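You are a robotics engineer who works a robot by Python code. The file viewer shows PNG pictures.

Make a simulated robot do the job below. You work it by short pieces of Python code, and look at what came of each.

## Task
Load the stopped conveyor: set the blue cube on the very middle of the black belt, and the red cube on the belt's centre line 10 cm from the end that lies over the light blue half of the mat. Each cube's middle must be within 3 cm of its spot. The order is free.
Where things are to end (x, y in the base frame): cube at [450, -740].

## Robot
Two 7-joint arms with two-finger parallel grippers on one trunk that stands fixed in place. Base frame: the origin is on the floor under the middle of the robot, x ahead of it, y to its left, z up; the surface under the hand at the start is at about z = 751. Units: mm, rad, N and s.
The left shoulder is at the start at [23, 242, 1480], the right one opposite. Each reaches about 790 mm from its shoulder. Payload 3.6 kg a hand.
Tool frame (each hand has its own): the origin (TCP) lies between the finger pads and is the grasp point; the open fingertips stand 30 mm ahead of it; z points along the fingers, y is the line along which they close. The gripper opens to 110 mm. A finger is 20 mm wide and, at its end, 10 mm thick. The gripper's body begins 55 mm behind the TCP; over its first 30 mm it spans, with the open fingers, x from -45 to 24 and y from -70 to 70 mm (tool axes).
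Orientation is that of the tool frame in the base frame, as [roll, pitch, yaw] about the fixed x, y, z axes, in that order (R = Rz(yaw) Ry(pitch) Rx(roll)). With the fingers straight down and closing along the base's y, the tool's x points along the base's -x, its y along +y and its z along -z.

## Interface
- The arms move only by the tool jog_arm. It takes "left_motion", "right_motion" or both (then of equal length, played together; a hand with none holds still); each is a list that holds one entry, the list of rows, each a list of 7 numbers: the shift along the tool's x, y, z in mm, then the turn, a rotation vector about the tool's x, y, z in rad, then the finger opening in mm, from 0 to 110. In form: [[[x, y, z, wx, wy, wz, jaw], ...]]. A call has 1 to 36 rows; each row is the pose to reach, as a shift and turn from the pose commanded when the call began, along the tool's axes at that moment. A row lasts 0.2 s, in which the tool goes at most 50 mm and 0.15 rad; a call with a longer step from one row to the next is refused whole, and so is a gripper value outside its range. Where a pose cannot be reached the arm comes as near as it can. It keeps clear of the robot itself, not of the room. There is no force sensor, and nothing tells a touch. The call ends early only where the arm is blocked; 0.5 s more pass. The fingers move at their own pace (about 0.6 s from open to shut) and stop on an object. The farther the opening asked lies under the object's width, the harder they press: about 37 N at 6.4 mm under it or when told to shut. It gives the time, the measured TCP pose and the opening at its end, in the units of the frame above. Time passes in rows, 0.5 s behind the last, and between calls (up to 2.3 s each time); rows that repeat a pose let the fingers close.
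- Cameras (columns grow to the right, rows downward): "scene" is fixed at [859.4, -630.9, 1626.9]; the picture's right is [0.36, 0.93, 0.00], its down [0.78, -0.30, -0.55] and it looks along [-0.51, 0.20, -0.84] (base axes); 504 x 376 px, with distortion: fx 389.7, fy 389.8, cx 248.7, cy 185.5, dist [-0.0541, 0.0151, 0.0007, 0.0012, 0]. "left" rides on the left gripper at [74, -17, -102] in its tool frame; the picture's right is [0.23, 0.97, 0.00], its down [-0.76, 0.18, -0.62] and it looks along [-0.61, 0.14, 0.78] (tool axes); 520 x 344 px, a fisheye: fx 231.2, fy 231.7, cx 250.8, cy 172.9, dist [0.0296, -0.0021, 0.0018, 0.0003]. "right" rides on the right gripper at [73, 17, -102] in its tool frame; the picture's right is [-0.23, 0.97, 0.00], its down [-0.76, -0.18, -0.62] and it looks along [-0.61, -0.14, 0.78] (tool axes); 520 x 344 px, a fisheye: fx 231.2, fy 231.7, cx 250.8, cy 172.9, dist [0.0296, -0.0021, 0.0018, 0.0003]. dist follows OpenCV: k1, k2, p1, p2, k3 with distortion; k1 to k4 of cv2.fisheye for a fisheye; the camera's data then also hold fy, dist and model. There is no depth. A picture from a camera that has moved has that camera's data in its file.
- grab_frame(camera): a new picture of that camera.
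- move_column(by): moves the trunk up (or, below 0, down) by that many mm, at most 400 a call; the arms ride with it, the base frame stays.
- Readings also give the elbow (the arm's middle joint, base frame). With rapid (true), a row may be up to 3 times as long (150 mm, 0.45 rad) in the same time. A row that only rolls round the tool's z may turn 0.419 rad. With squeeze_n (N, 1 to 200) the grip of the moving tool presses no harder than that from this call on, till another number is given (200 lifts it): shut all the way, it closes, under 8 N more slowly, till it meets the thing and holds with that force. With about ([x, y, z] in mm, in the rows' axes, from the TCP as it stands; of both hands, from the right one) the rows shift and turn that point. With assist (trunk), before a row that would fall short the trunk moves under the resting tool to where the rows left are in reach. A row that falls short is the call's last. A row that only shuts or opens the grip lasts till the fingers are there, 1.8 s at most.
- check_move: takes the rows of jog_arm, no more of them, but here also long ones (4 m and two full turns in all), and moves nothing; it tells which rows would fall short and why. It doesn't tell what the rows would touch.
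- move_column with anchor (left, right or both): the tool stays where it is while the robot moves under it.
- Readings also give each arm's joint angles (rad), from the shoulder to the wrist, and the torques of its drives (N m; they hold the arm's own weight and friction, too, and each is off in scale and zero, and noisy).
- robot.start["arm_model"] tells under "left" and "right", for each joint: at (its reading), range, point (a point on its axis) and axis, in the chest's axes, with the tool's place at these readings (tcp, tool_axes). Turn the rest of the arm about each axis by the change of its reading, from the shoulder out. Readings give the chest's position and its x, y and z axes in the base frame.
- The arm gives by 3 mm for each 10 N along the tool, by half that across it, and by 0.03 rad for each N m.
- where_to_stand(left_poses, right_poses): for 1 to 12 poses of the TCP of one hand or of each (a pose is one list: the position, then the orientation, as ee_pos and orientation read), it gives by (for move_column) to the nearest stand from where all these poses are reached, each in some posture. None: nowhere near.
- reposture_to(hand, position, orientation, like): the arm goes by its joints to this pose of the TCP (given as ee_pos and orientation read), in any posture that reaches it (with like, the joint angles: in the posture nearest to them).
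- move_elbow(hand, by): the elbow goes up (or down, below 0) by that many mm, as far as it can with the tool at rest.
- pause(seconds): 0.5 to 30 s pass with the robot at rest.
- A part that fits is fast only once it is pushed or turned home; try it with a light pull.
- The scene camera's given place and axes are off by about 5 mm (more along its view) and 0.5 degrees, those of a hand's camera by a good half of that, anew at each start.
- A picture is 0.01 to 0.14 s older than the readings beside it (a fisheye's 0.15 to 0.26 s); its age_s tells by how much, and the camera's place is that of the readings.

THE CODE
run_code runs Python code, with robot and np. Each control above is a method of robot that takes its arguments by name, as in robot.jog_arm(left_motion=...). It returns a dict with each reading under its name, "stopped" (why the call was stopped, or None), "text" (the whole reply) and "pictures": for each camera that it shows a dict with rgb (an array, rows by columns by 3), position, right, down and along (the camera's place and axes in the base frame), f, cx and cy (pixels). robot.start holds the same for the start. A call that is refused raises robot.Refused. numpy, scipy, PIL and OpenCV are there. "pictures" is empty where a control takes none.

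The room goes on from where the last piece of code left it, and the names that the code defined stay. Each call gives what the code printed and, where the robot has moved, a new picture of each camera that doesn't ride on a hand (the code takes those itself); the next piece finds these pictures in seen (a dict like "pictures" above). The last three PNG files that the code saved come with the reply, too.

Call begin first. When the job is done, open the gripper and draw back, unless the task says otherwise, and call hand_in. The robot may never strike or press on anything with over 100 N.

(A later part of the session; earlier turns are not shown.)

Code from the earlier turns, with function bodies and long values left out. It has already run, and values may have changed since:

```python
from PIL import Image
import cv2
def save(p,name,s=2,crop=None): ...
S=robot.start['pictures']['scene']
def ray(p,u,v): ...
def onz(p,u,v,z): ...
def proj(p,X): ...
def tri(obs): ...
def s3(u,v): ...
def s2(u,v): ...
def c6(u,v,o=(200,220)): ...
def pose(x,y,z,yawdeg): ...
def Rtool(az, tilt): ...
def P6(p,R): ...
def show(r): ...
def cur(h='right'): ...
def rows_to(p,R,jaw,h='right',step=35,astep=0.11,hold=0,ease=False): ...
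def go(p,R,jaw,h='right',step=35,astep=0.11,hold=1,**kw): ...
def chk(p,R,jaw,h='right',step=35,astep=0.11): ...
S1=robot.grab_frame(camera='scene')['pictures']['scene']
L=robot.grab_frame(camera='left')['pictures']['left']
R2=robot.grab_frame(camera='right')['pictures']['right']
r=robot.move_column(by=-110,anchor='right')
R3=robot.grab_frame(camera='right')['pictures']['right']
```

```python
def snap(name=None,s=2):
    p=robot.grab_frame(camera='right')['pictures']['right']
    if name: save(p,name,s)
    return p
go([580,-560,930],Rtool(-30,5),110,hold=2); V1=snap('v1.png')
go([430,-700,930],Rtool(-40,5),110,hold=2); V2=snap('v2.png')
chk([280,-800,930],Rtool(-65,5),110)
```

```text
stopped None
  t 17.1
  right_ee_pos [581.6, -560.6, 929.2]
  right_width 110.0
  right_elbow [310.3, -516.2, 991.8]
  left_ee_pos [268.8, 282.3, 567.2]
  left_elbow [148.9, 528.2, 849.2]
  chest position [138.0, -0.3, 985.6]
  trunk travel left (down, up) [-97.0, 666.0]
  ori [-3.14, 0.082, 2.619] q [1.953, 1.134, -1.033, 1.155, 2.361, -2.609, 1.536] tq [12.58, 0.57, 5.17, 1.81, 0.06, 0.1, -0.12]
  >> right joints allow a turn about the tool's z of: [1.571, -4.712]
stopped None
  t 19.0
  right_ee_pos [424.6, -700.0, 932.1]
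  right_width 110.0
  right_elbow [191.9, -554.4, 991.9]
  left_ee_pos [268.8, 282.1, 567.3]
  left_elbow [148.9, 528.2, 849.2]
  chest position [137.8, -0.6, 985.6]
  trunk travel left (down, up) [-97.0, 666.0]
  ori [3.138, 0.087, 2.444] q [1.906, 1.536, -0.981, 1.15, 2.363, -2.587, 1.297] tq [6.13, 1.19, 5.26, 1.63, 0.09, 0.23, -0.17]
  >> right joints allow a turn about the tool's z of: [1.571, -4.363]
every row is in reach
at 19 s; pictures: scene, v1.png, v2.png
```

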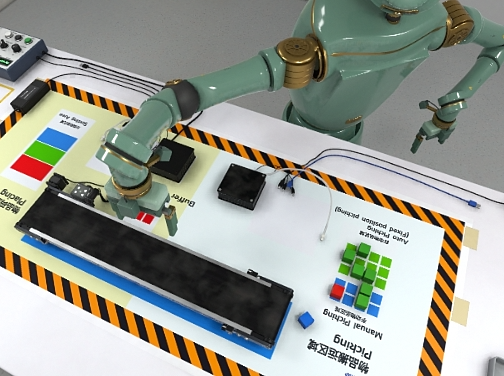

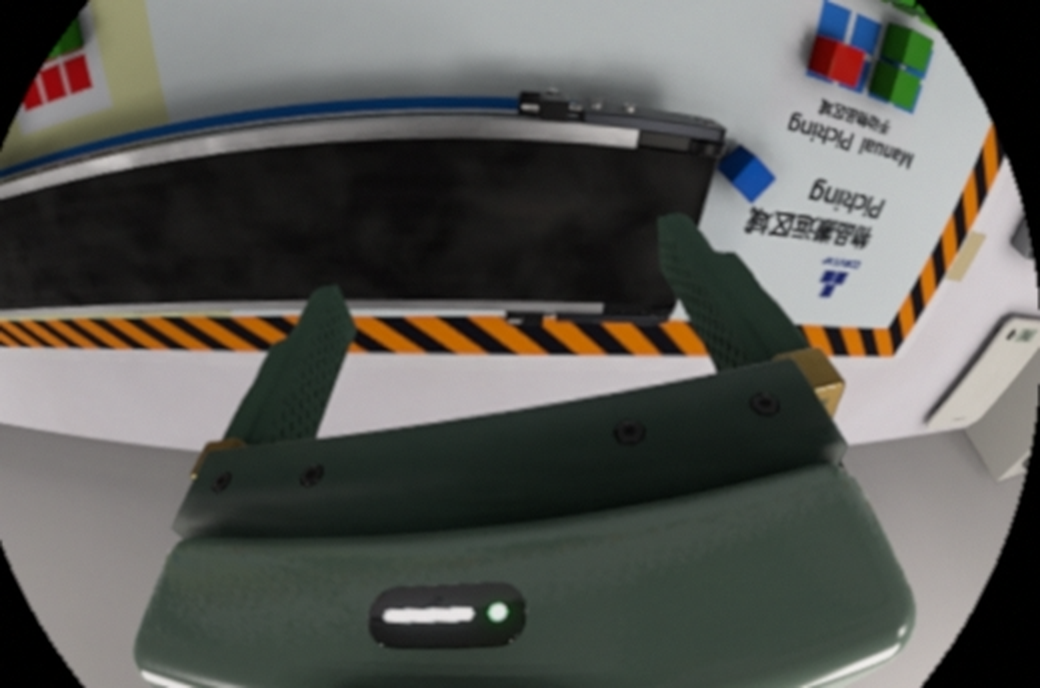

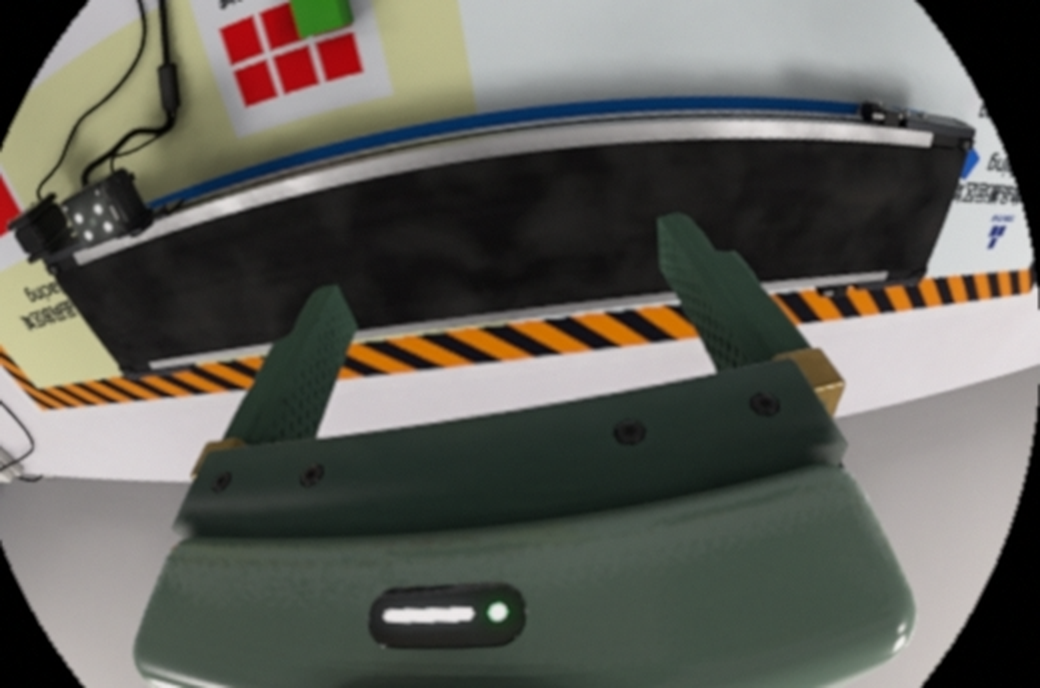

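```python
go([290,-810,935],Rtool(-60,5),110,hold=3); V3=snap('v3.png')
print('near rail end',tri([(R3,*s2(410,125)),(R2,*s2(496,211)),(V1,*s2(639,139)),(V2,*s2(933,140))]))
print('far rail end',tri([(R3,*s2(383,255)),(R2,*s2(459,293)),(V1,*s2(603,307)),(V2,*s2(887,275))]))
```

```text
stopped None
  t 20.7
  right_ee_pos [293.1, -808.5, 931.6]
  right_width 110.0
  right_elbow [177.9, -556.8, 996.9]
  left_ee_pos [268.8, 282.2, 567.3]
  left_elbow [151.6, 528.8, 850.5]
  chest position [137.7, -0.0, 983.4]
  trunk travel left (down, up) [-97.0, 666.0]
  ori [-3.138, 0.089, 2.097] q [2.042, 1.56, -0.78, 0.689, 1.925, -2.637, 1.07] tq [3.3, -0.4, 2.45, 4.2, 0.17, 0.24, -0.18]
  >> right joints allow a turn about the tool's z of: [1.92, -4.014]
near rail end (array([ 620.2, -497.3,  802.2]), [0.8, 2.0, 0.7, 1.8])
far rail end (array([ 695.9, -574.8,  802. ]), [1.1, 1.2, 0.7, 1.8])
at 21 s; pictures: scene, v3.png
```

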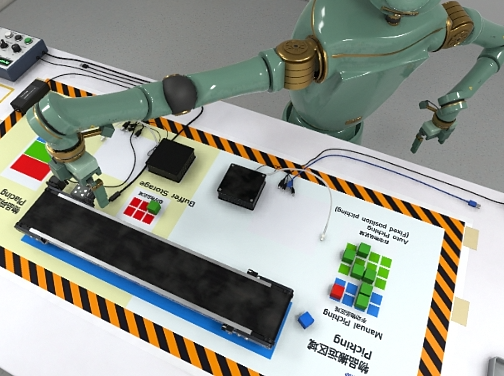

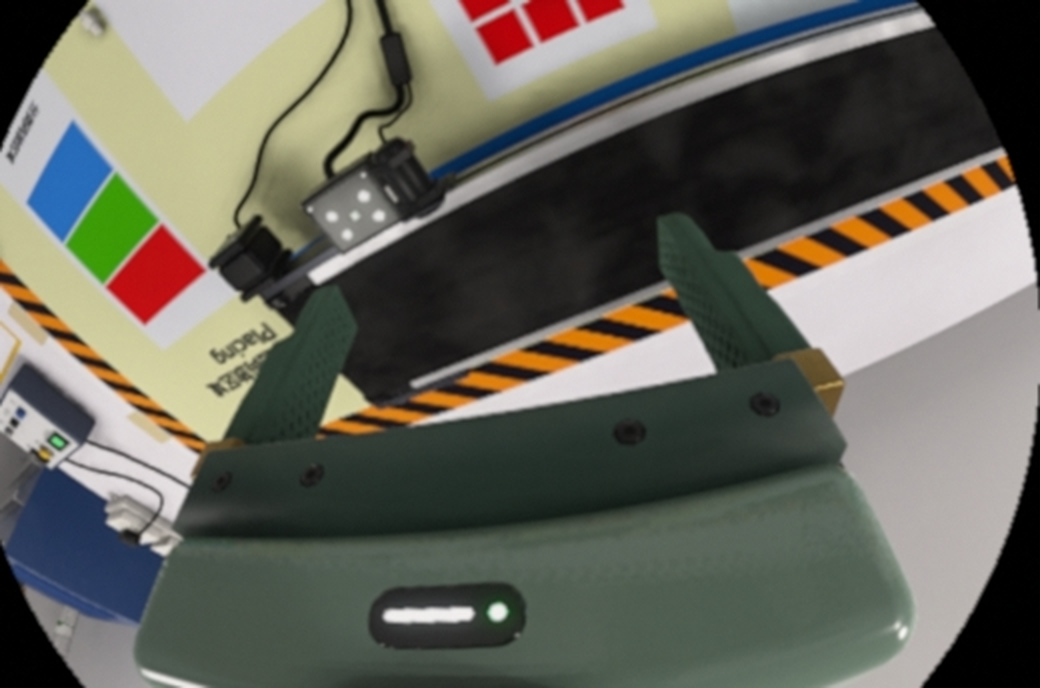

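```python
A1=tri([(V2,*s2(76,259)),(V3,*s2(311,277))]); A2=tri([(V2,*s2(151,365)),(V3,*s2(412,385))])
print(A1,A2)
print('mat pt',tri([(V2,*s2(248,106)),(V3,*s2(496,65))]), onz(S,*c6(740,378,(0,150)),751))
print('mat pt',tri([(V2,*s2(362,70)),(V1,*s2(91,86))]), onz(S,*c6(900,445,(0,150)),751))
for q in [(348,267),(177,478)]: print(onz(S,*c6(*q,(0,150)),802))
for q in [(428,390),(310,675)]: print(onz(S,*c6(*q),802))
def ortho(p,c,z,half=(400,120),ang=45,sc=1.5,marks=()):
    a=np.radians(ang); ex=np.array([np.cos(a),np.sin(a)]); ey=np.array([np.sin(a),-np.cos(a)])
    U,V=np.meshgrid(np.arange(-half[0],half[0],1/sc),np.arange(-half[1],half[1],1/sc))
    X=np.stack([c[0]+U*ex[0]+V*ey[0],c[1]+U*ex[1]+V*ey[1],np.full_like(U,z)],-1)
    q=proj(p,X.reshape(-1,3)).reshape(U.shape+(2,)).astype(np.float32)
    im=cv2.remap(np.ascontiguousarray(p['rgb']).astype(np.uint8),q[...,0],q[...,1],cv2.INTER_CUBIC)
    im=(255*(im/255.)**0.7).astype(np.uint8)
    for m in marks:
        d=np.array(m[:2],float)-c[:2]; cv2.drawMarker(im,(int(round((d@ex+half[0])*sc)),int(round((d@ey+half[1])*sc))),(255,255,0),cv2.MARKER_CROSS,14,1)
    return im
c=np.array([450.,-740]); e=np.array([1,1])/2**.5
mk=[c,c+350*e,c-350*e,c+250*e]
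Image.fromarray(np.vstack([ortho(p,c,802,half=(400,90),marks=mk) for p in (S,V1,V2,V3)])).save('o.png')
```

```text
(array([ 205.1, -906.6,  803.9]), [1.5, 1.5]) (array([ 281.4, -986.6,  801.8]), [0.6, 0.6])
mat pt (array([ 282. , -771.8,  740.9]), [0.7, 0.7]) [ 283.  -757.5  751. ]
mat pt (array([ 339.7, -711.8,  751.6]), [0.1, 0.1]) [ 339.8 -700.   751. ]
[ 203.1 -896.5  802. ]
[ 280.4 -972.7  802. ]
[ 611.5 -483.4  802. ]
[ 689.4 -559.8  802. ]
at 21 s; pictures: o.png
```

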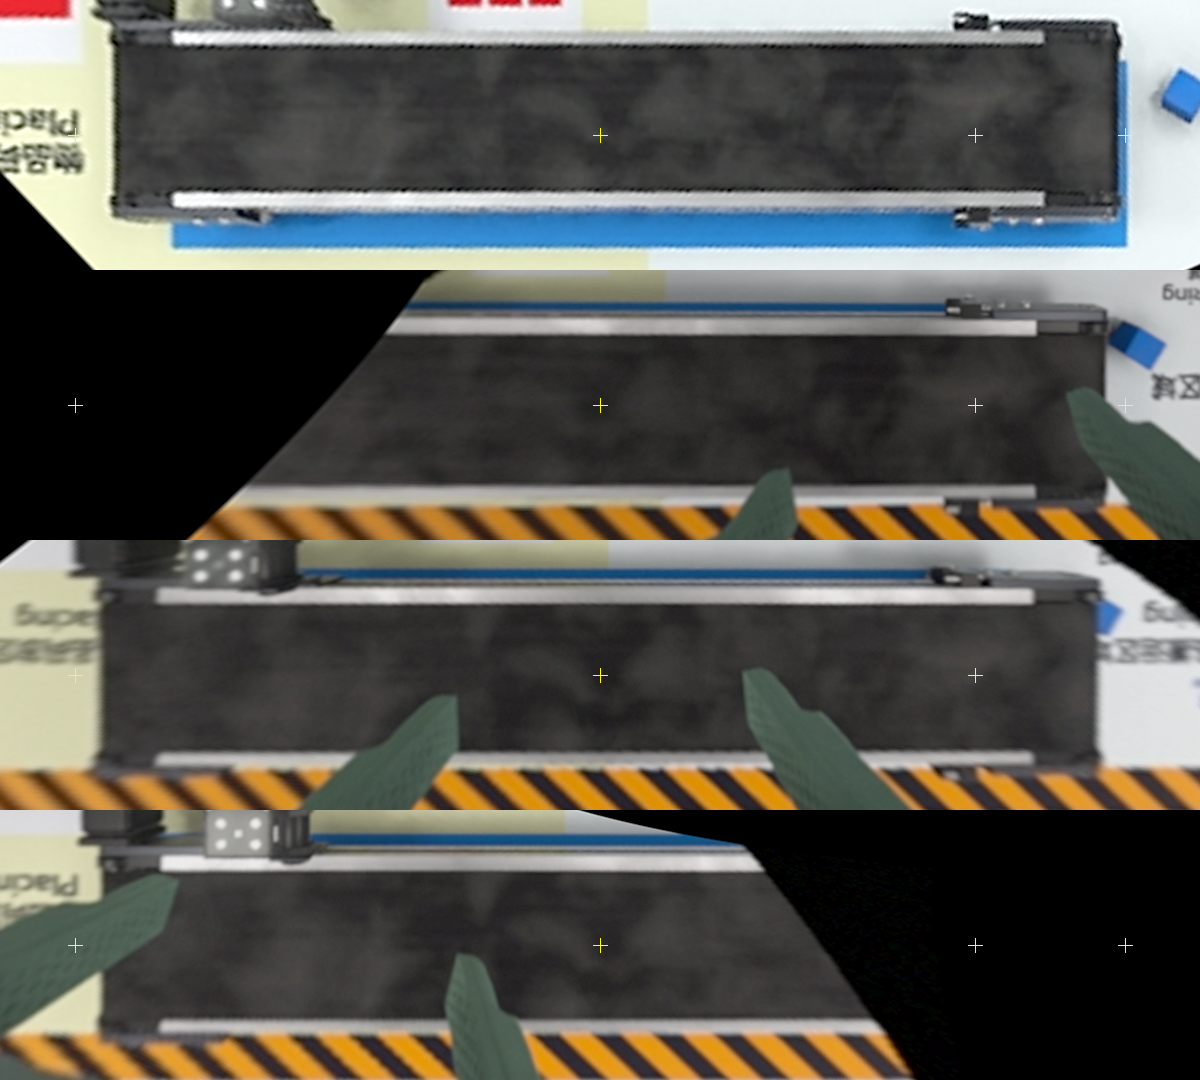

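```python
go([480,-640,935],Rtool(-30,10),110)
chk([680,-445,900],Rtool(16,15),60)
```

```text
stopped None
  t 23.5
  right_ee_pos [478.5, -639.8, 937.5]
  right_width 110.0
  right_elbow [201.3, -551.0, 990.2]
  left_ee_pos [268.8, 282.2, 567.2]
  left_elbow [148.6, 526.8, 853.1]
  chest position [136.6, -0.2, 987.5]
  trunk travel left (down, up) [-97.0, 666.0]
  ori [3.141, 0.177, 2.615] q [1.812, 1.497, -0.916, 1.361, 2.314, -2.436, 1.267] tq [8.03, 3.37, 5.96, 0.74, 0.12, 0.16, -0.2]
  >> right joints allow a turn about the tool's z of: [1.745, -4.538]
every row is in reach
at 24 s; pictures: scene
```

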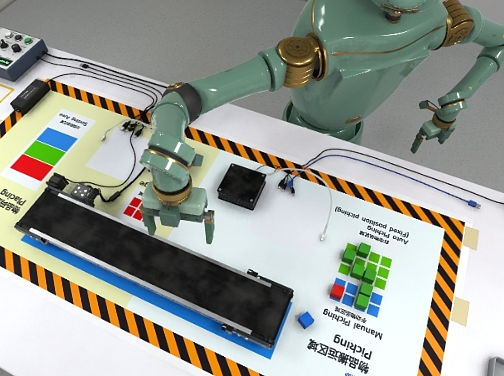

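```python
go([680,-450,890],Rtool(16,15),60,hold=3); B1=snap('b1.png',3)
chk([700,-447,785],Rtool(16,15),60)
```

```text
stopped None
  t 26.0
  right_ee_pos [680.7, -450.6, 890.9]
  right_width 59.6
  right_elbow [365.0, -470.2, 954.9]
  left_ee_pos [269.0, 282.2, 567.1]
  left_elbow [148.6, 526.8, 853.1]
  chest position [136.8, -0.1, 987.4]
  trunk travel left (down, up) [-101.0, 662.0]
  ori [3.14, 0.261, -2.86] q [1.761, 0.883, -0.838, 1.141, 2.009, -2.213, 0.637] tq [14.91, 3.34, 5.43, 2.69, 0.15, 0.39, -0.1]
  >> right joints allow a turn about the tool's z of: [2.443, -3.84]
every row is in reach
at 26 s; pictures: scene, b1.png
```

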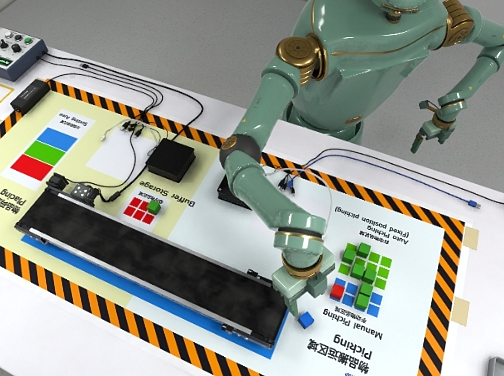

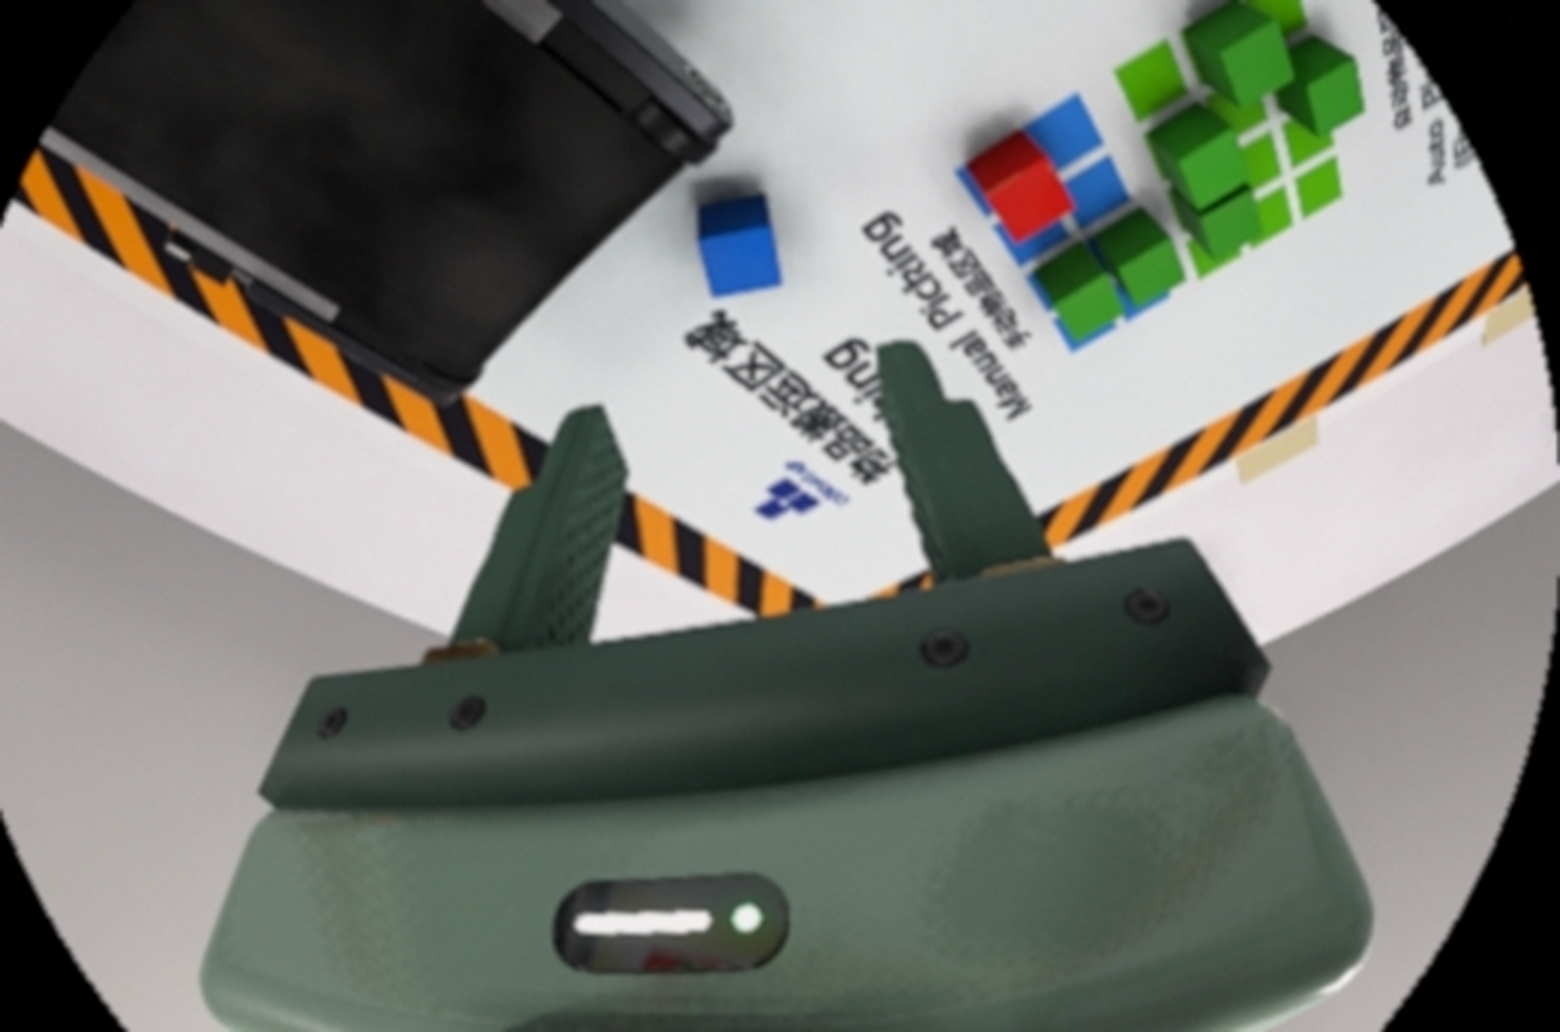

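```python
def face(p,qs,z,f=s3):
    P=np.array([onz(p,*f(*q),z) for q in qs]); print(P,'centre',P.mean(0))
    for i in range(len(P)):
        d=P[(i+1)%len(P)]-P[i]; print('  ',np.linalg.norm(d).round(1),np.degrees(np.arctan2(d[1],d[0])).round(1))
    return P.mean(0)
face(B1,[(700,238),(769,226),(781,285),(714,297)],776)
face(B1,[(697,206),(764,194)],751)
face(B1,[(990,186),(1043,154),(1073,206),(1019,243)],776)
print('belt corner',[onz(B1,*s3(*q),797) for q in [(732,125),(712,158),(680,168),(600,250),(480,372)]])
print(tri([(B1,*s3(741,261)),(V1,*s2(753,181)),(R3,*s2(545,158))]))
print('rail',tri([(R3,*s2(410,125)),(V1,*s2(639,139)),(B1,*s3(550,28))]))
save(B1,'a.png',8,(200,20,390,120))
```

```text
[[ 693.2 -460.8  776. ]
 [ 688.4 -439.4  776. ]
 [ 710.8 -433.7  776. ]
 [ 716.  -455.8  776. ]] centre [ 702.1 -447.4  776. ]
   21.9 102.6
   23.1 14.2
   22.7 -76.6
   23.4 -167.9
[[ 694.7 -461.8  751. ]
 [ 689.5 -439.1  751. ]] centre [ 692.1 -450.4  751. ]
   23.2 102.7
   23.2 -77.3
[[ 668.3 -371.3  776. ]
 [ 654.6 -356.7  776. ]
 [ 671.  -340.   776. ]
 [ 687.8 -355.1  776. ]] centre [ 670.4 -355.8  776. ]
   20.0 133.3
   23.4 45.4
   22.5 -41.8
   25.4 -140.3
belt corner [array([ 647. , -453.4,  797. ]), array([ 656.5, -458.1,  797. ]), array([ 659.5, -466.4,  797. ]), array([ 684.6, -489.3,  797. ]), array([ 729., -534.,  797.])]
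(array([ 711.5, -447.5,  760.1]), [1.2, 0.9, 0.6])
rail (array([ 619.9, -496.8,  802. ]), [0.9, 0.7, 0.8])
at 26 s; pictures: a.png
```

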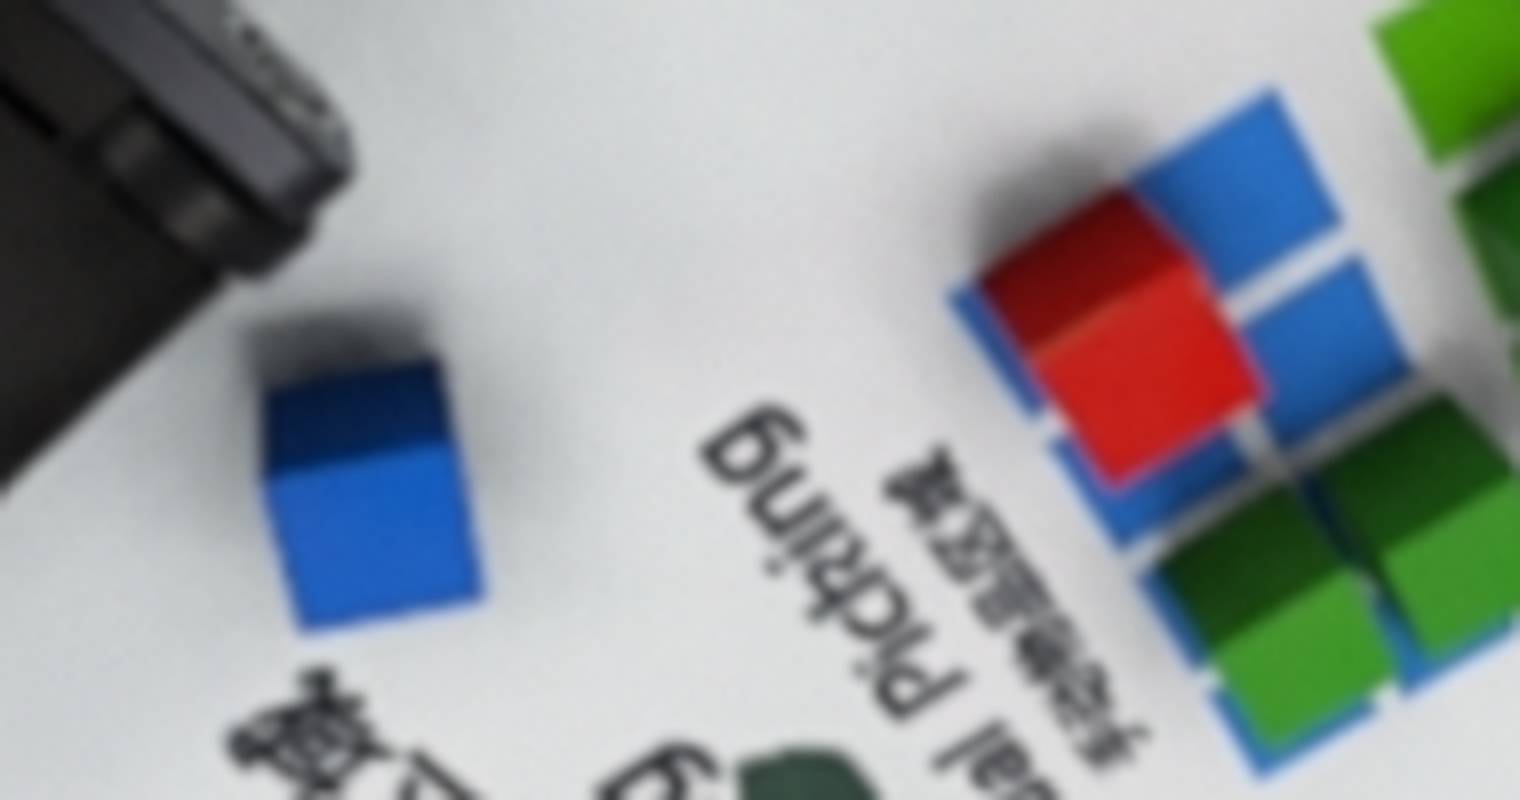

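```python
p0,R0_=cur()
def intool(p,u,v,x=10):
    o,d=ray(p,u,v); o=R0_.T@(o-p0); d=R0_.T@d; return o+d*(x-o[0])/d[0]
for q in [(880,347),(920,345),(945,402),(975,402),(1050,556),(945,580),(603,405),(565,412),(535,487),(513,492),(452,640),(530,645)]:
    print(q,intool(B1,*s3(*q)))
for t in (0,4,8,11):
    print(t); chk([703,-447,785],Rtool(13,t),40)
```

```text
(880, 347) [10.  28.9 31.7]
(920, 345) [10.  37.1 29.3]
(945, 402) [10.  36.7  4.8]
(975, 402) [10.  41.8  3. ]
(1050, 556) [ 10.   41.6 -38.1]
(945, 580) [ 10.   27.  -38.8]
(603, 405) [ 10.  -33.2  31.9]
(565, 412) [ 10.  -42.9  33. ]
(535, 487) [ 10.  -42.2   3.6]
(513, 492) [ 10.  -47.1   3.5]
(452, 640) [ 10.  -46.8 -35.3]
(530, 645) [ 10.  -31.7 -38.6]
0
every row is in reach
4
every row is in reach
8
every row is in reach
11
every row is in reach
at 26 s; pictures: scene
```

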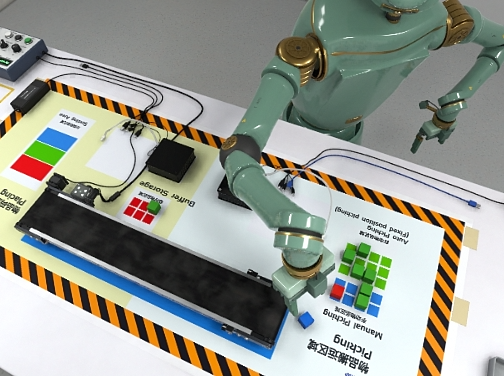

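```python
Rb=Rtool(13,4)
go([701,-446,845],Rb,42,step=20,hold=3); B2=snap('b2.png',3)
```

```text
stopped None
  t 27.3
  right_ee_pos [703.5, -447.6, 843.8]
  right_width 41.6
  right_elbow [410.3, -421.5, 961.1]
  left_ee_pos [269.0, 282.4, 567.0]
  left_elbow [148.6, 526.8, 853.1]
  chest position [136.8, 0.1, 987.4]
  trunk travel left (down, up) [-101.0, 662.0]
  ori [-3.139, 0.066, -2.916] q [1.82, 0.681, -0.923, 0.78, 1.915, -2.274, 0.588] tq [17.38, 2.63, 3.83, 3.15, 0.12, 0.16, -0.1]
  >> right joints allow a turn about the tool's z of: [2.443, -3.665]
at 27 s; pictures: scene, b2.png
```

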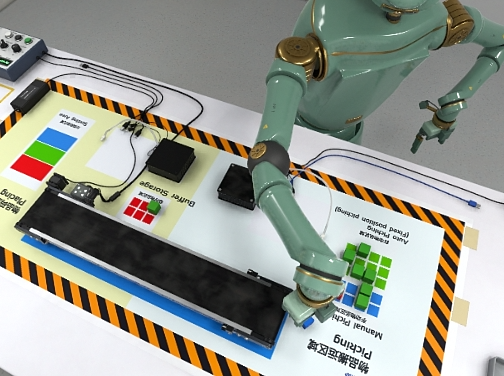

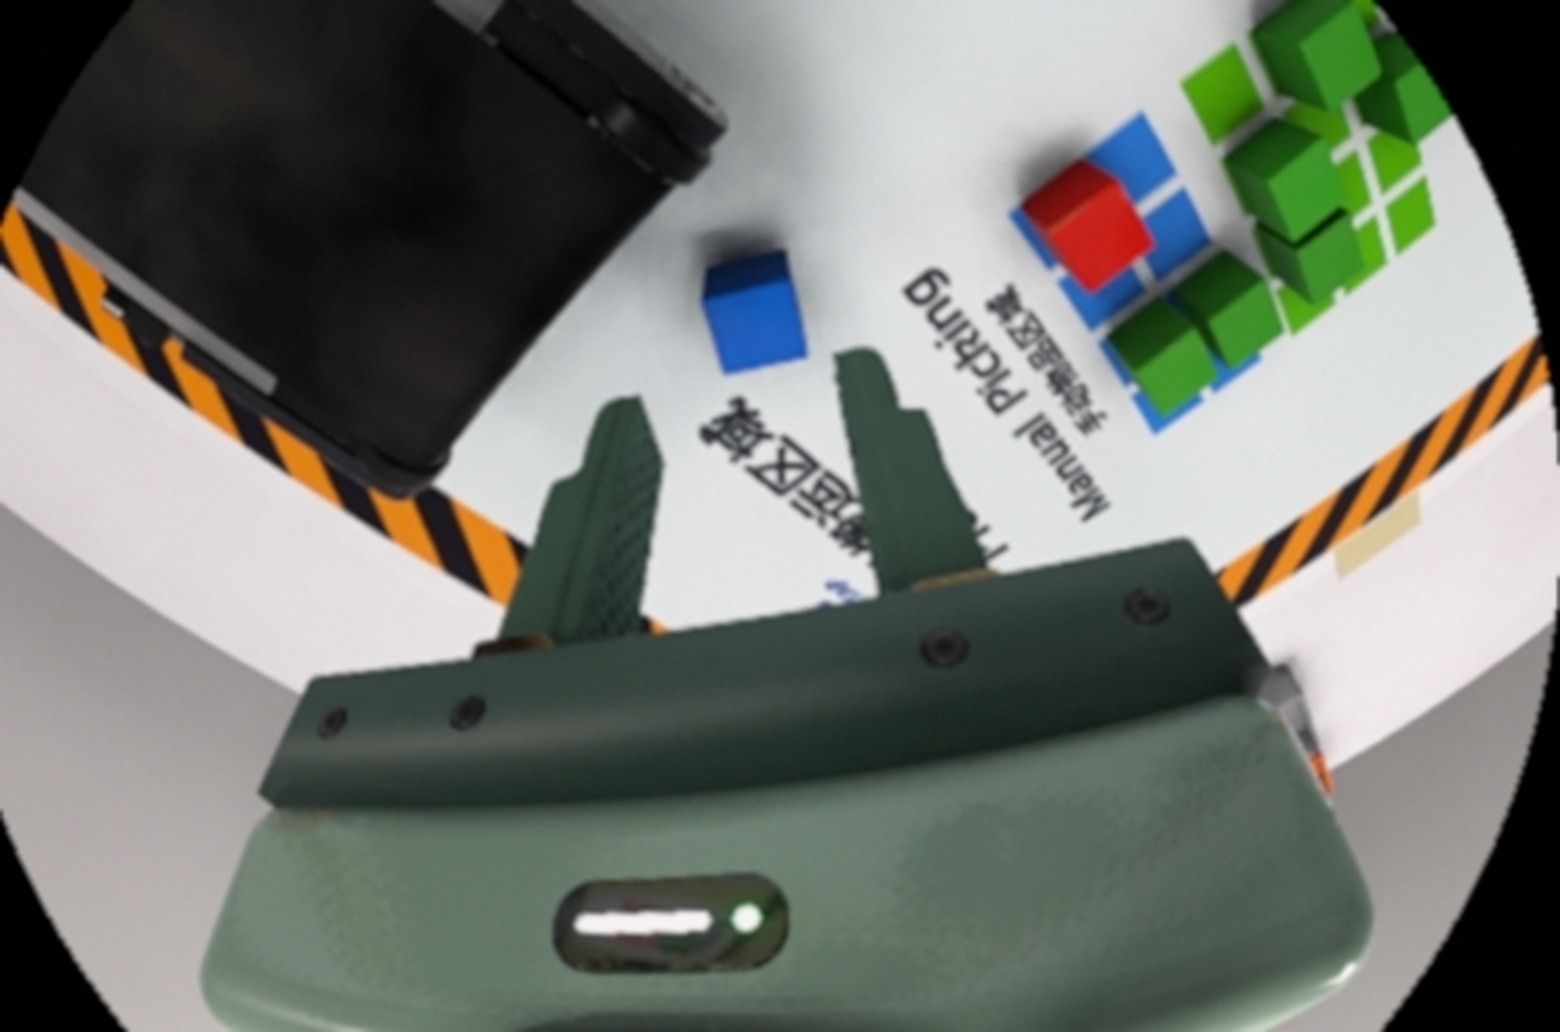

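```python
face(B2,[(702,302),(792,284),(807,356),(724,375)],775)
face(B2,[(709,266),(785,250)],751)
face(B2,[(1046,230),(1112,177),(1154,240),(1091,293)],775)
for a,b in zip([(700,238),(769,226),(781,285),(714,297),(697,206),(764,194)],[(702,302),(792,284),(807,356),(724,375),(709,266),(785,250)]):
    print(tri([(B1,*s3(*a)),(B2,*s3(*b))]))
go([702,-445,812],Rb,42,step=12,hold=3); B3=snap('b3.png',3)
```

```text
[[ 695.9 -459.7  775. ]
 [ 691.  -436.5  775. ]
 [ 712.2 -431.9  775. ]
 [ 718.1 -454.6  775. ]] centre [ 704.3 -445.7  775. ]
   23.7 101.9
   21.7 12.4
   23.4 -75.5
   22.7 -167.0
[[ 695.2 -458.9  751. ]
 [ 690.5 -437.2  751. ]] centre [ 692.8 -448.   751. ]
   22.3 102.4
   22.3 -77.6
[[ 672.6 -371.2  775. ]
 [ 656.1 -355.5  775. ]
 [ 671.6 -338.3  775. ]
 [ 689.3 -353.8  775. ]] centre [ 672.4 -354.7  775. ]
   22.8 136.4
   23.1 48.0
   23.5 -41.3
   24.1 -133.8
(array([ 703. , -460.7,  759.1]), [0.1, 0.1])
(array([ 700.3, -435.9,  753.8]), [0.9, 0.9])
(array([ 718.7, -431.4,  763.6]), [0.6, 0.6])
(array([ 726.3, -455.2,  761. ]), [0.1, 0.1])
(array([ 701.1, -460.8,  737.3]), [1.1, 1.1])
(array([ 695. , -437.2,  739.4]), [0.7, 0.7])
stopped None
  t 28.6
  right_ee_pos [701.2, -445.7, 812.8]
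  right_width 41.6
  right_elbow [404.6, -422.4, 942.1]
  left_ee_pos [268.9, 282.2, 567.1]
  left_elbow [148.6, 526.8, 853.1]
  chest position [136.8, -0.1, 987.4]
  trunk travel left (down, up) [-101.0, 662.0]
  ori [3.137, 0.068, -2.919] q [1.745, 0.696, -0.911, 0.815, 1.869, -2.187, 0.55] tq [17.62, 3.02, 4.17, 3.06, 0.16, 0.14, -0.15]
  >> right joints allow a turn about the tool's z of: [2.443, -3.491]
at 29 s; pictures: scene, b3.png
```

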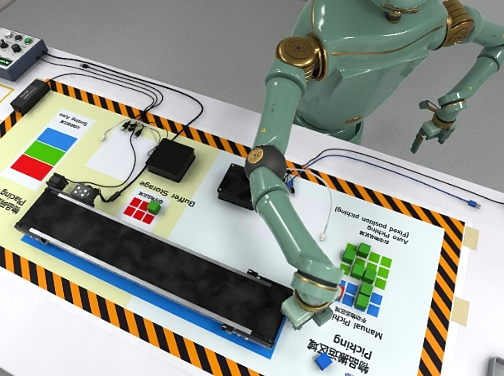

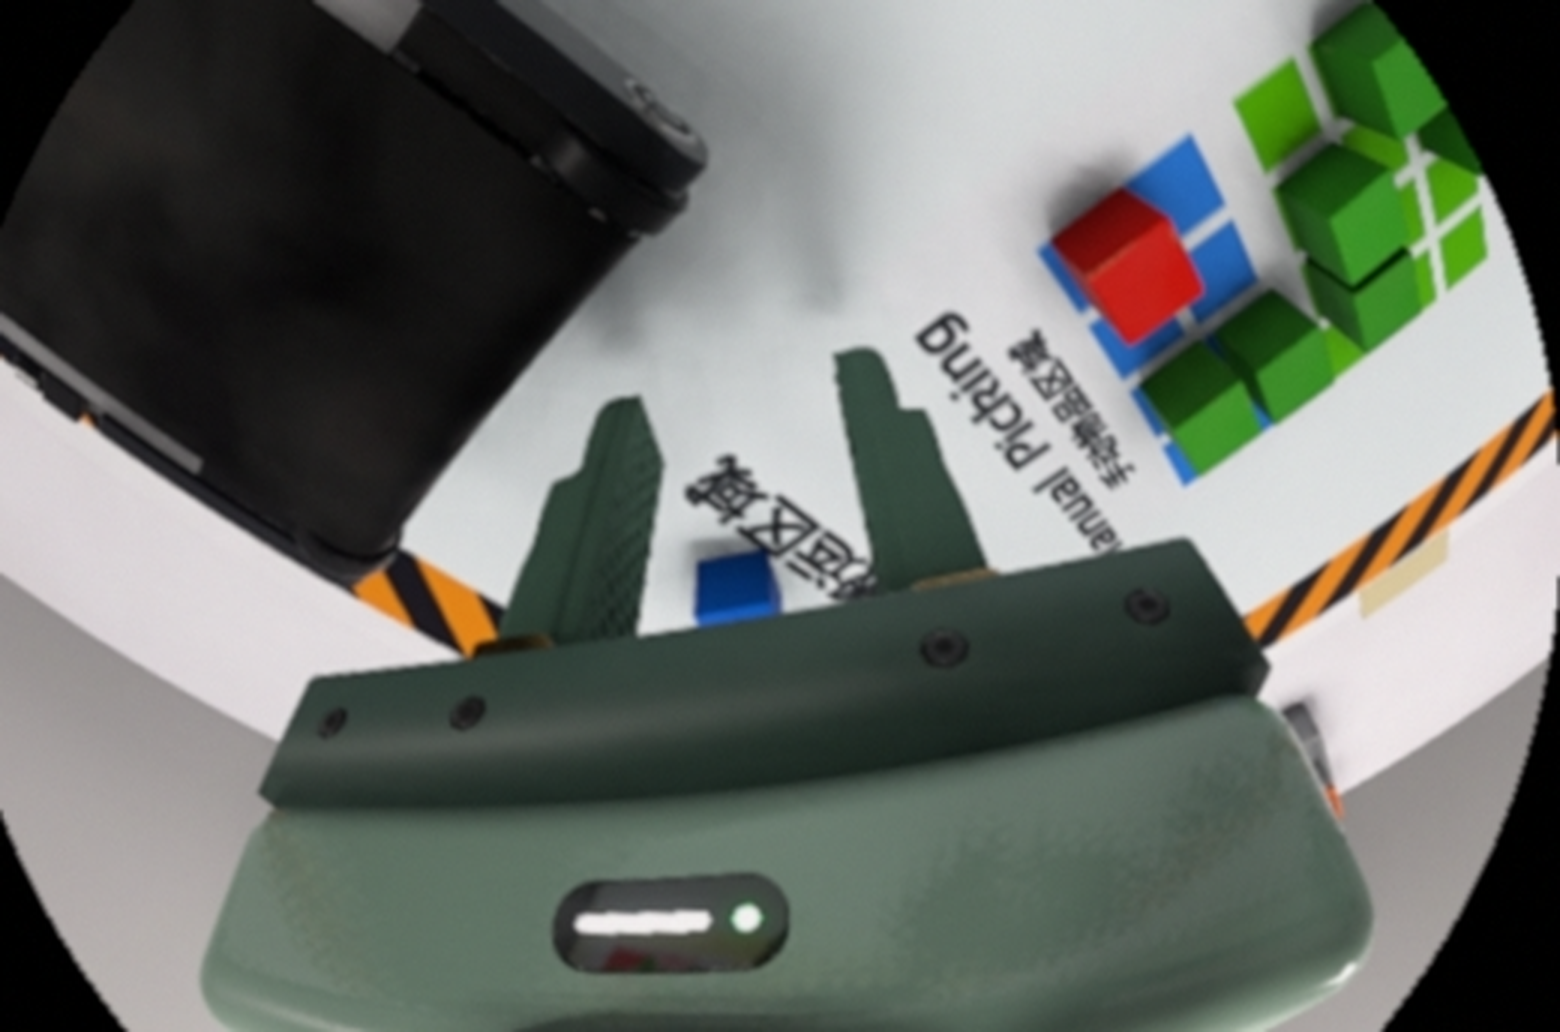

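```python
S2=seen['scene']
print('scene',onz(S2,323,361,765), 'hand',[onz(B3,*s3(*q),751) for q in [(697,562),(765,551)]])
go([700,-445,880],Rtool(13,12),42,step=20,hold=3); B4=snap('b4.png',3)
r=robot.pause(seconds=1.5); B5=snap()
S3=robot.grab_frame(camera='scene')['pictures']['scene']; save(S3,'s.png',6,(220,226,420,376))
def blob(p,col):
    a=np.asarray(p['rgb']).astype(int); r_,g,b=a[...,0],a[...,1],a[...,2]
    m=((b>r_+50)&(b>g+30)) if col=='b' else ((r_>g+60)&(r_>b+60)&(g<70))
    n,lab,st,ce=cv2.connectedComponentsWithStats(m.astype(np.uint8))
    return [(int(st[i,4]),ce[i].round(1).tolist()) for i in range(1,n) if st[i,4]>40]
print(blob(B4,'b'));print(blob(B5,'b'));print(blob(S2,'b'));print(blob(S3,'b'))
```

```text
scene [ 789.3 -439.9  765. ] hand [array([ 784.8, -464.7,  751. ]), array([ 780.2, -442.4,  751. ])]
stopped None
  t 30.1
  right_ee_pos [700.7, -443.5, 878.5]
  right_width 41.6
  right_elbow [386.8, -446.2, 960.4]
  left_ee_pos [268.9, 282.2, 567.1]
  left_elbow [147.2, 523.9, 853.1]
  chest position [136.7, -0.1, 987.4]
  trunk travel left (down, up) [-101.0, 662.0]
  ori [-3.136, 0.214, -2.911] q [1.791, 0.785, -0.866, 0.998, 1.936, -2.21, 0.635] tq [16.11, 1.88, 4.66, 2.6, 0.15, 0.26, -0.17]
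  >> right joints allow a turn about the tool's z of: [2.443, -3.665]
[(452, [360.5, 28.8]), (368, [372.8, 51.2]), (68, [327.4, 52.2]), (222, [350.0, 70.9]), (73, [391.9, 94.7]), (103, [370.8, 106.2]), (592, [240.9, 143.9]), (145, [266.1, 170.3])]
[(458, [360.4, 29.0]), (371, [372.8, 51.4]), (70, [327.3, 52.5]), (228, [349.9, 71.1]), (41, [353.9, 90.5]), (73, [392.1, 94.8]), (105, [370.4, 106.4]), (601, [240.7, 144.1]), (147, [266.1, 170.5])]
[(528, [56.8, 138.6]), (3128, [153.8, 297.6]), (232, [349.1, 294.3]), (247, [374.4, 304.5]), (202, [323.2, 360.6])]
[(528, [56.9, 138.6]), (3166, [155.6, 297.8]), (235, [349.0, 294.4]), (246, [374.4, 304.5]), (202, [323.2, 360.6])]
at 32 s; pictures: scene, b4.png, s.png
```

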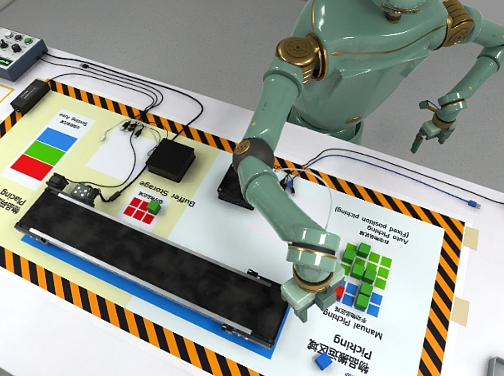

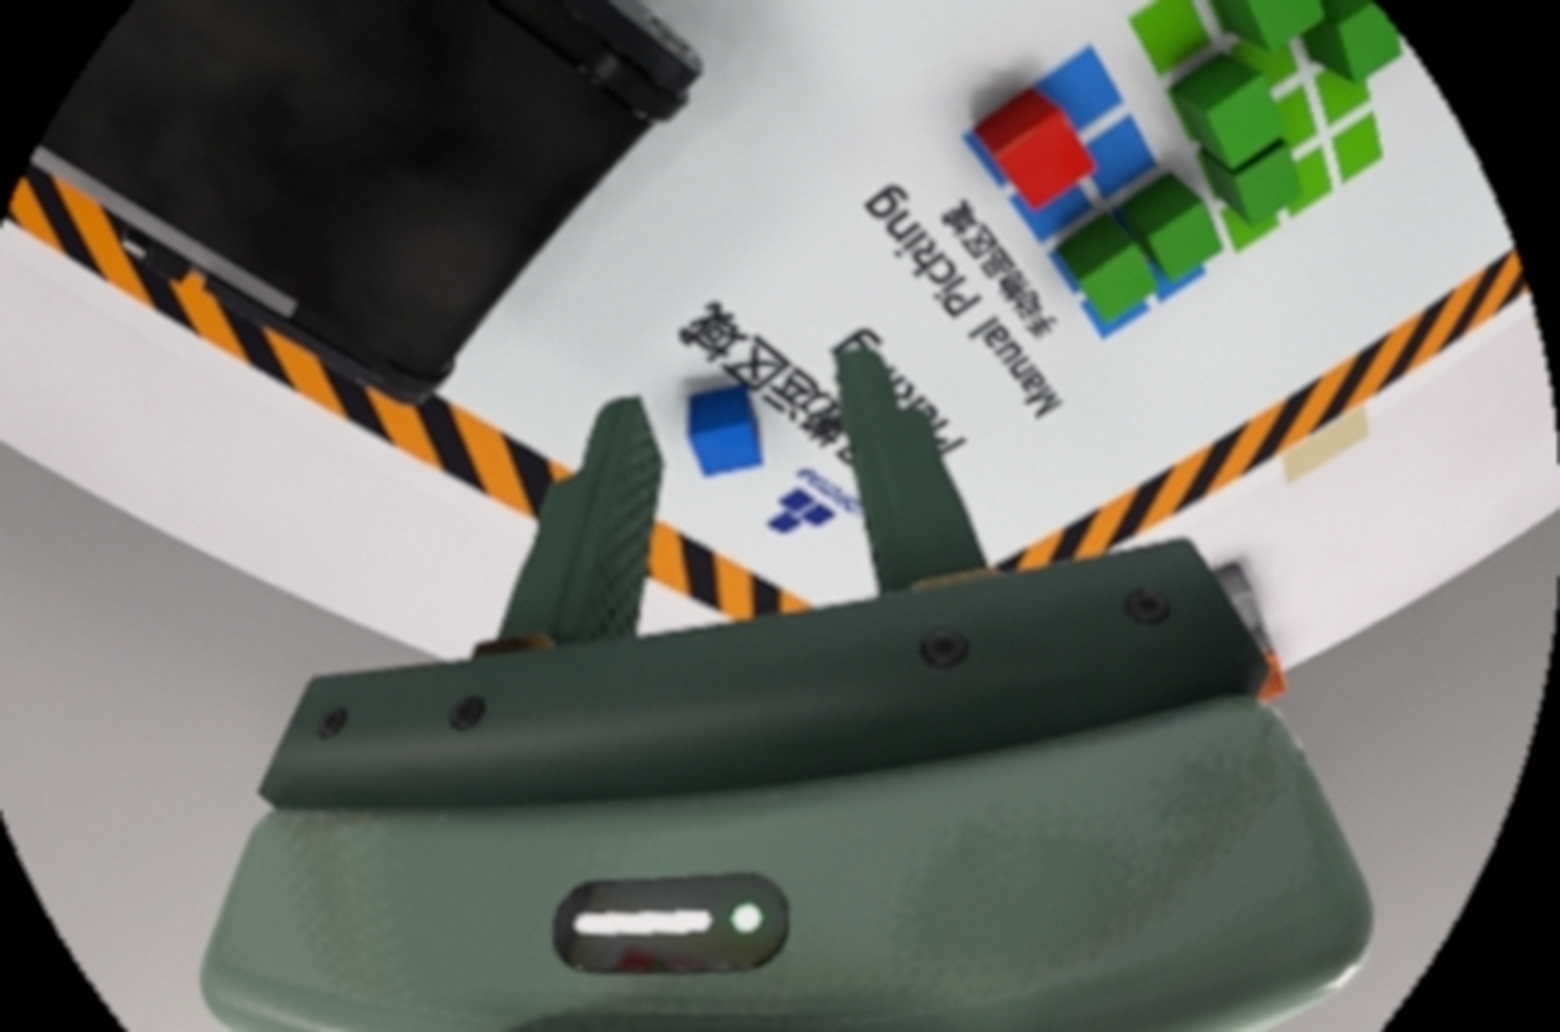

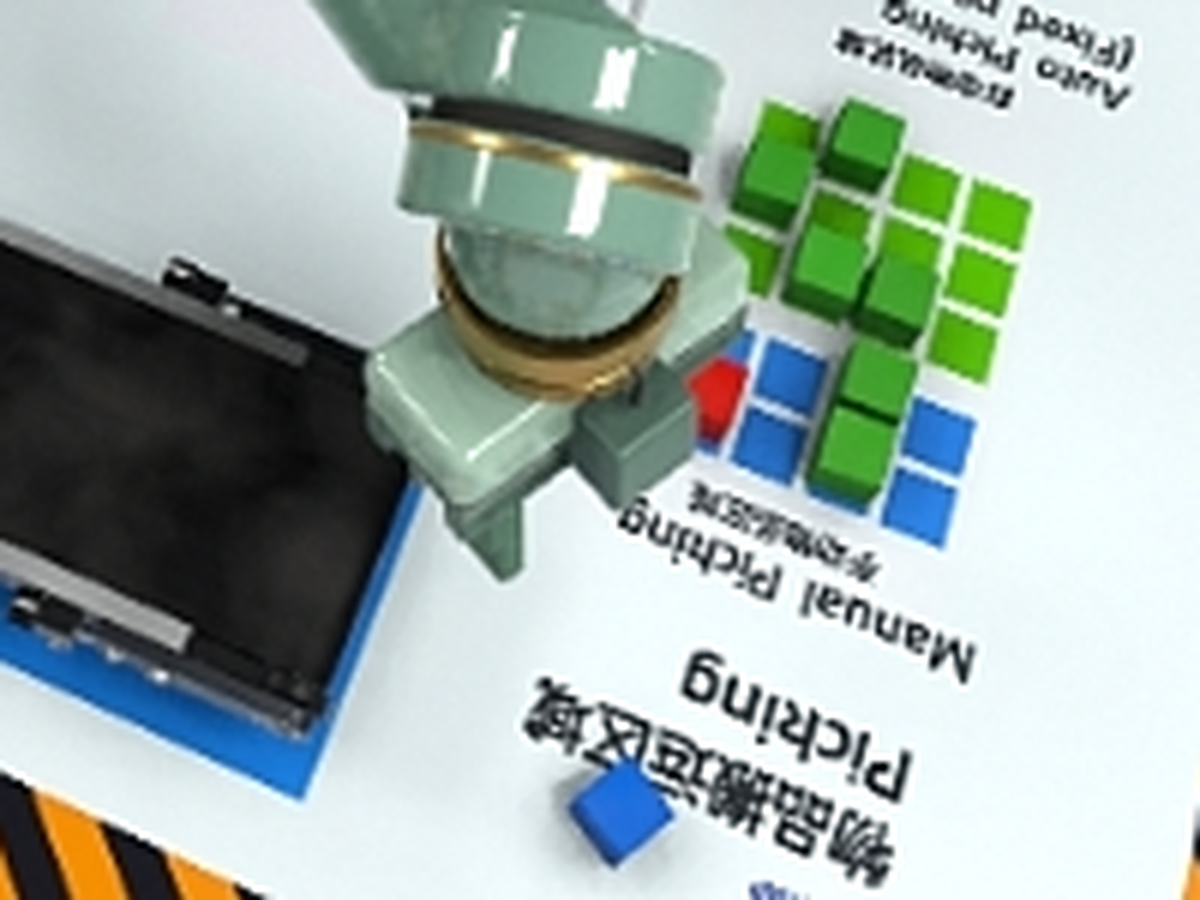

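```python
face(B4,[(690,433),(754,420),(762,464),(704,476)],775)
face(B4,[(689,396),(746,386)],751)
cb=np.array([794,-450,763.])
for t in (18,22,25,28,31):
    R=Rtool(12,t); p=cb-20*R[:,2]
    print(t,'tcp',p,'cam',p+R@np.array([73,17,-102])); chk(p,R,46)
```

```text
[[ 778.9 -462.8  775. ]
 [ 773.3 -439.4  775. ]
 [ 796.1 -436.1  775. ]
 [ 802.  -458.7  775. ]] centre [ 787.6 -449.3  775. ]
   24.0 103.5
   23.1 8.2
   23.3 -75.4
   23.5 -169.9
[[ 781.4 -463.9  751. ]
 [ 777.1 -441.5  751. ]] centre [ 779.3 -452.7  751. ]
   22.8 100.9
   22.8 -79.1
18 tcp [ 788.  -451.3  782. ] cam [ 685.7 -455.6  856.5]
right hand would fall short: row 4 (row 4: the arm is stretched; short by 23.0 mm and 0.017 rad; the last pose is in reach with the trunk moved by -50.0 mm; with assist the robot looks for a place from which the rows are in reach)
22 tcp [ 786.7 -451.6  781.5] cam [ 679.6 -456.9  848.8]
every row is in reach
25 tcp [ 785.7 -451.8  781.1] cam [ 675.3 -457.8  842.7]
every row is in reach
28 tcp [ 784.8 -452.   780.7] cam [ 671.4 -458.7  836.4]
every row is in reach
31 tcp [ 783.9 -452.1  780.1] cam [ 667.8 -459.4  830. ]
every row is in reach
at 32 s; pictures: scene
```

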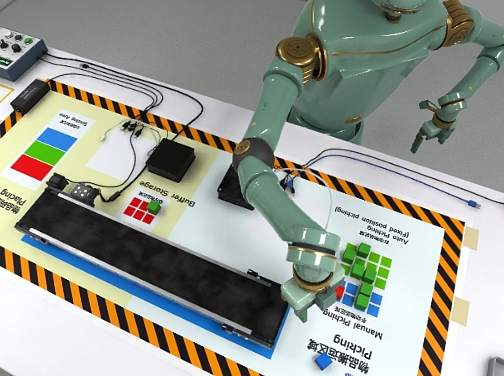

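```python
Rb=Rtool(11.5,25); cb=np.array([791,-449,763.])
go(cb-75*Rb[:,2],Rb,50,step=20,astep=0.07,hold=3); B6=snap('b6.png',3)
```

```text
stopped None
  t 33.3
  right_ee_pos [756.9, -455.6, 828.0]
  right_width 49.6
  right_elbow [401.0, -430.3, 933.4]
  left_ee_pos [268.9, 282.3, 567.1]
  left_elbow [148.5, 525.6, 854.0]
  chest position [136.7, -0.1, 987.5]
  trunk travel left (down, up) [-101.0, 662.0]
  ori [3.14, 0.434, -2.942] q [1.689, 0.716, -0.768, 0.824, 1.621, -1.73, 0.278] tq [16.72, 3.63, 4.14, 3.87, 0.21, 0.5, -0.12]
  >> right joints allow a turn about the tool's z of: [2.618, -3.142]
at 33 s; pictures: scene, b6.png
```

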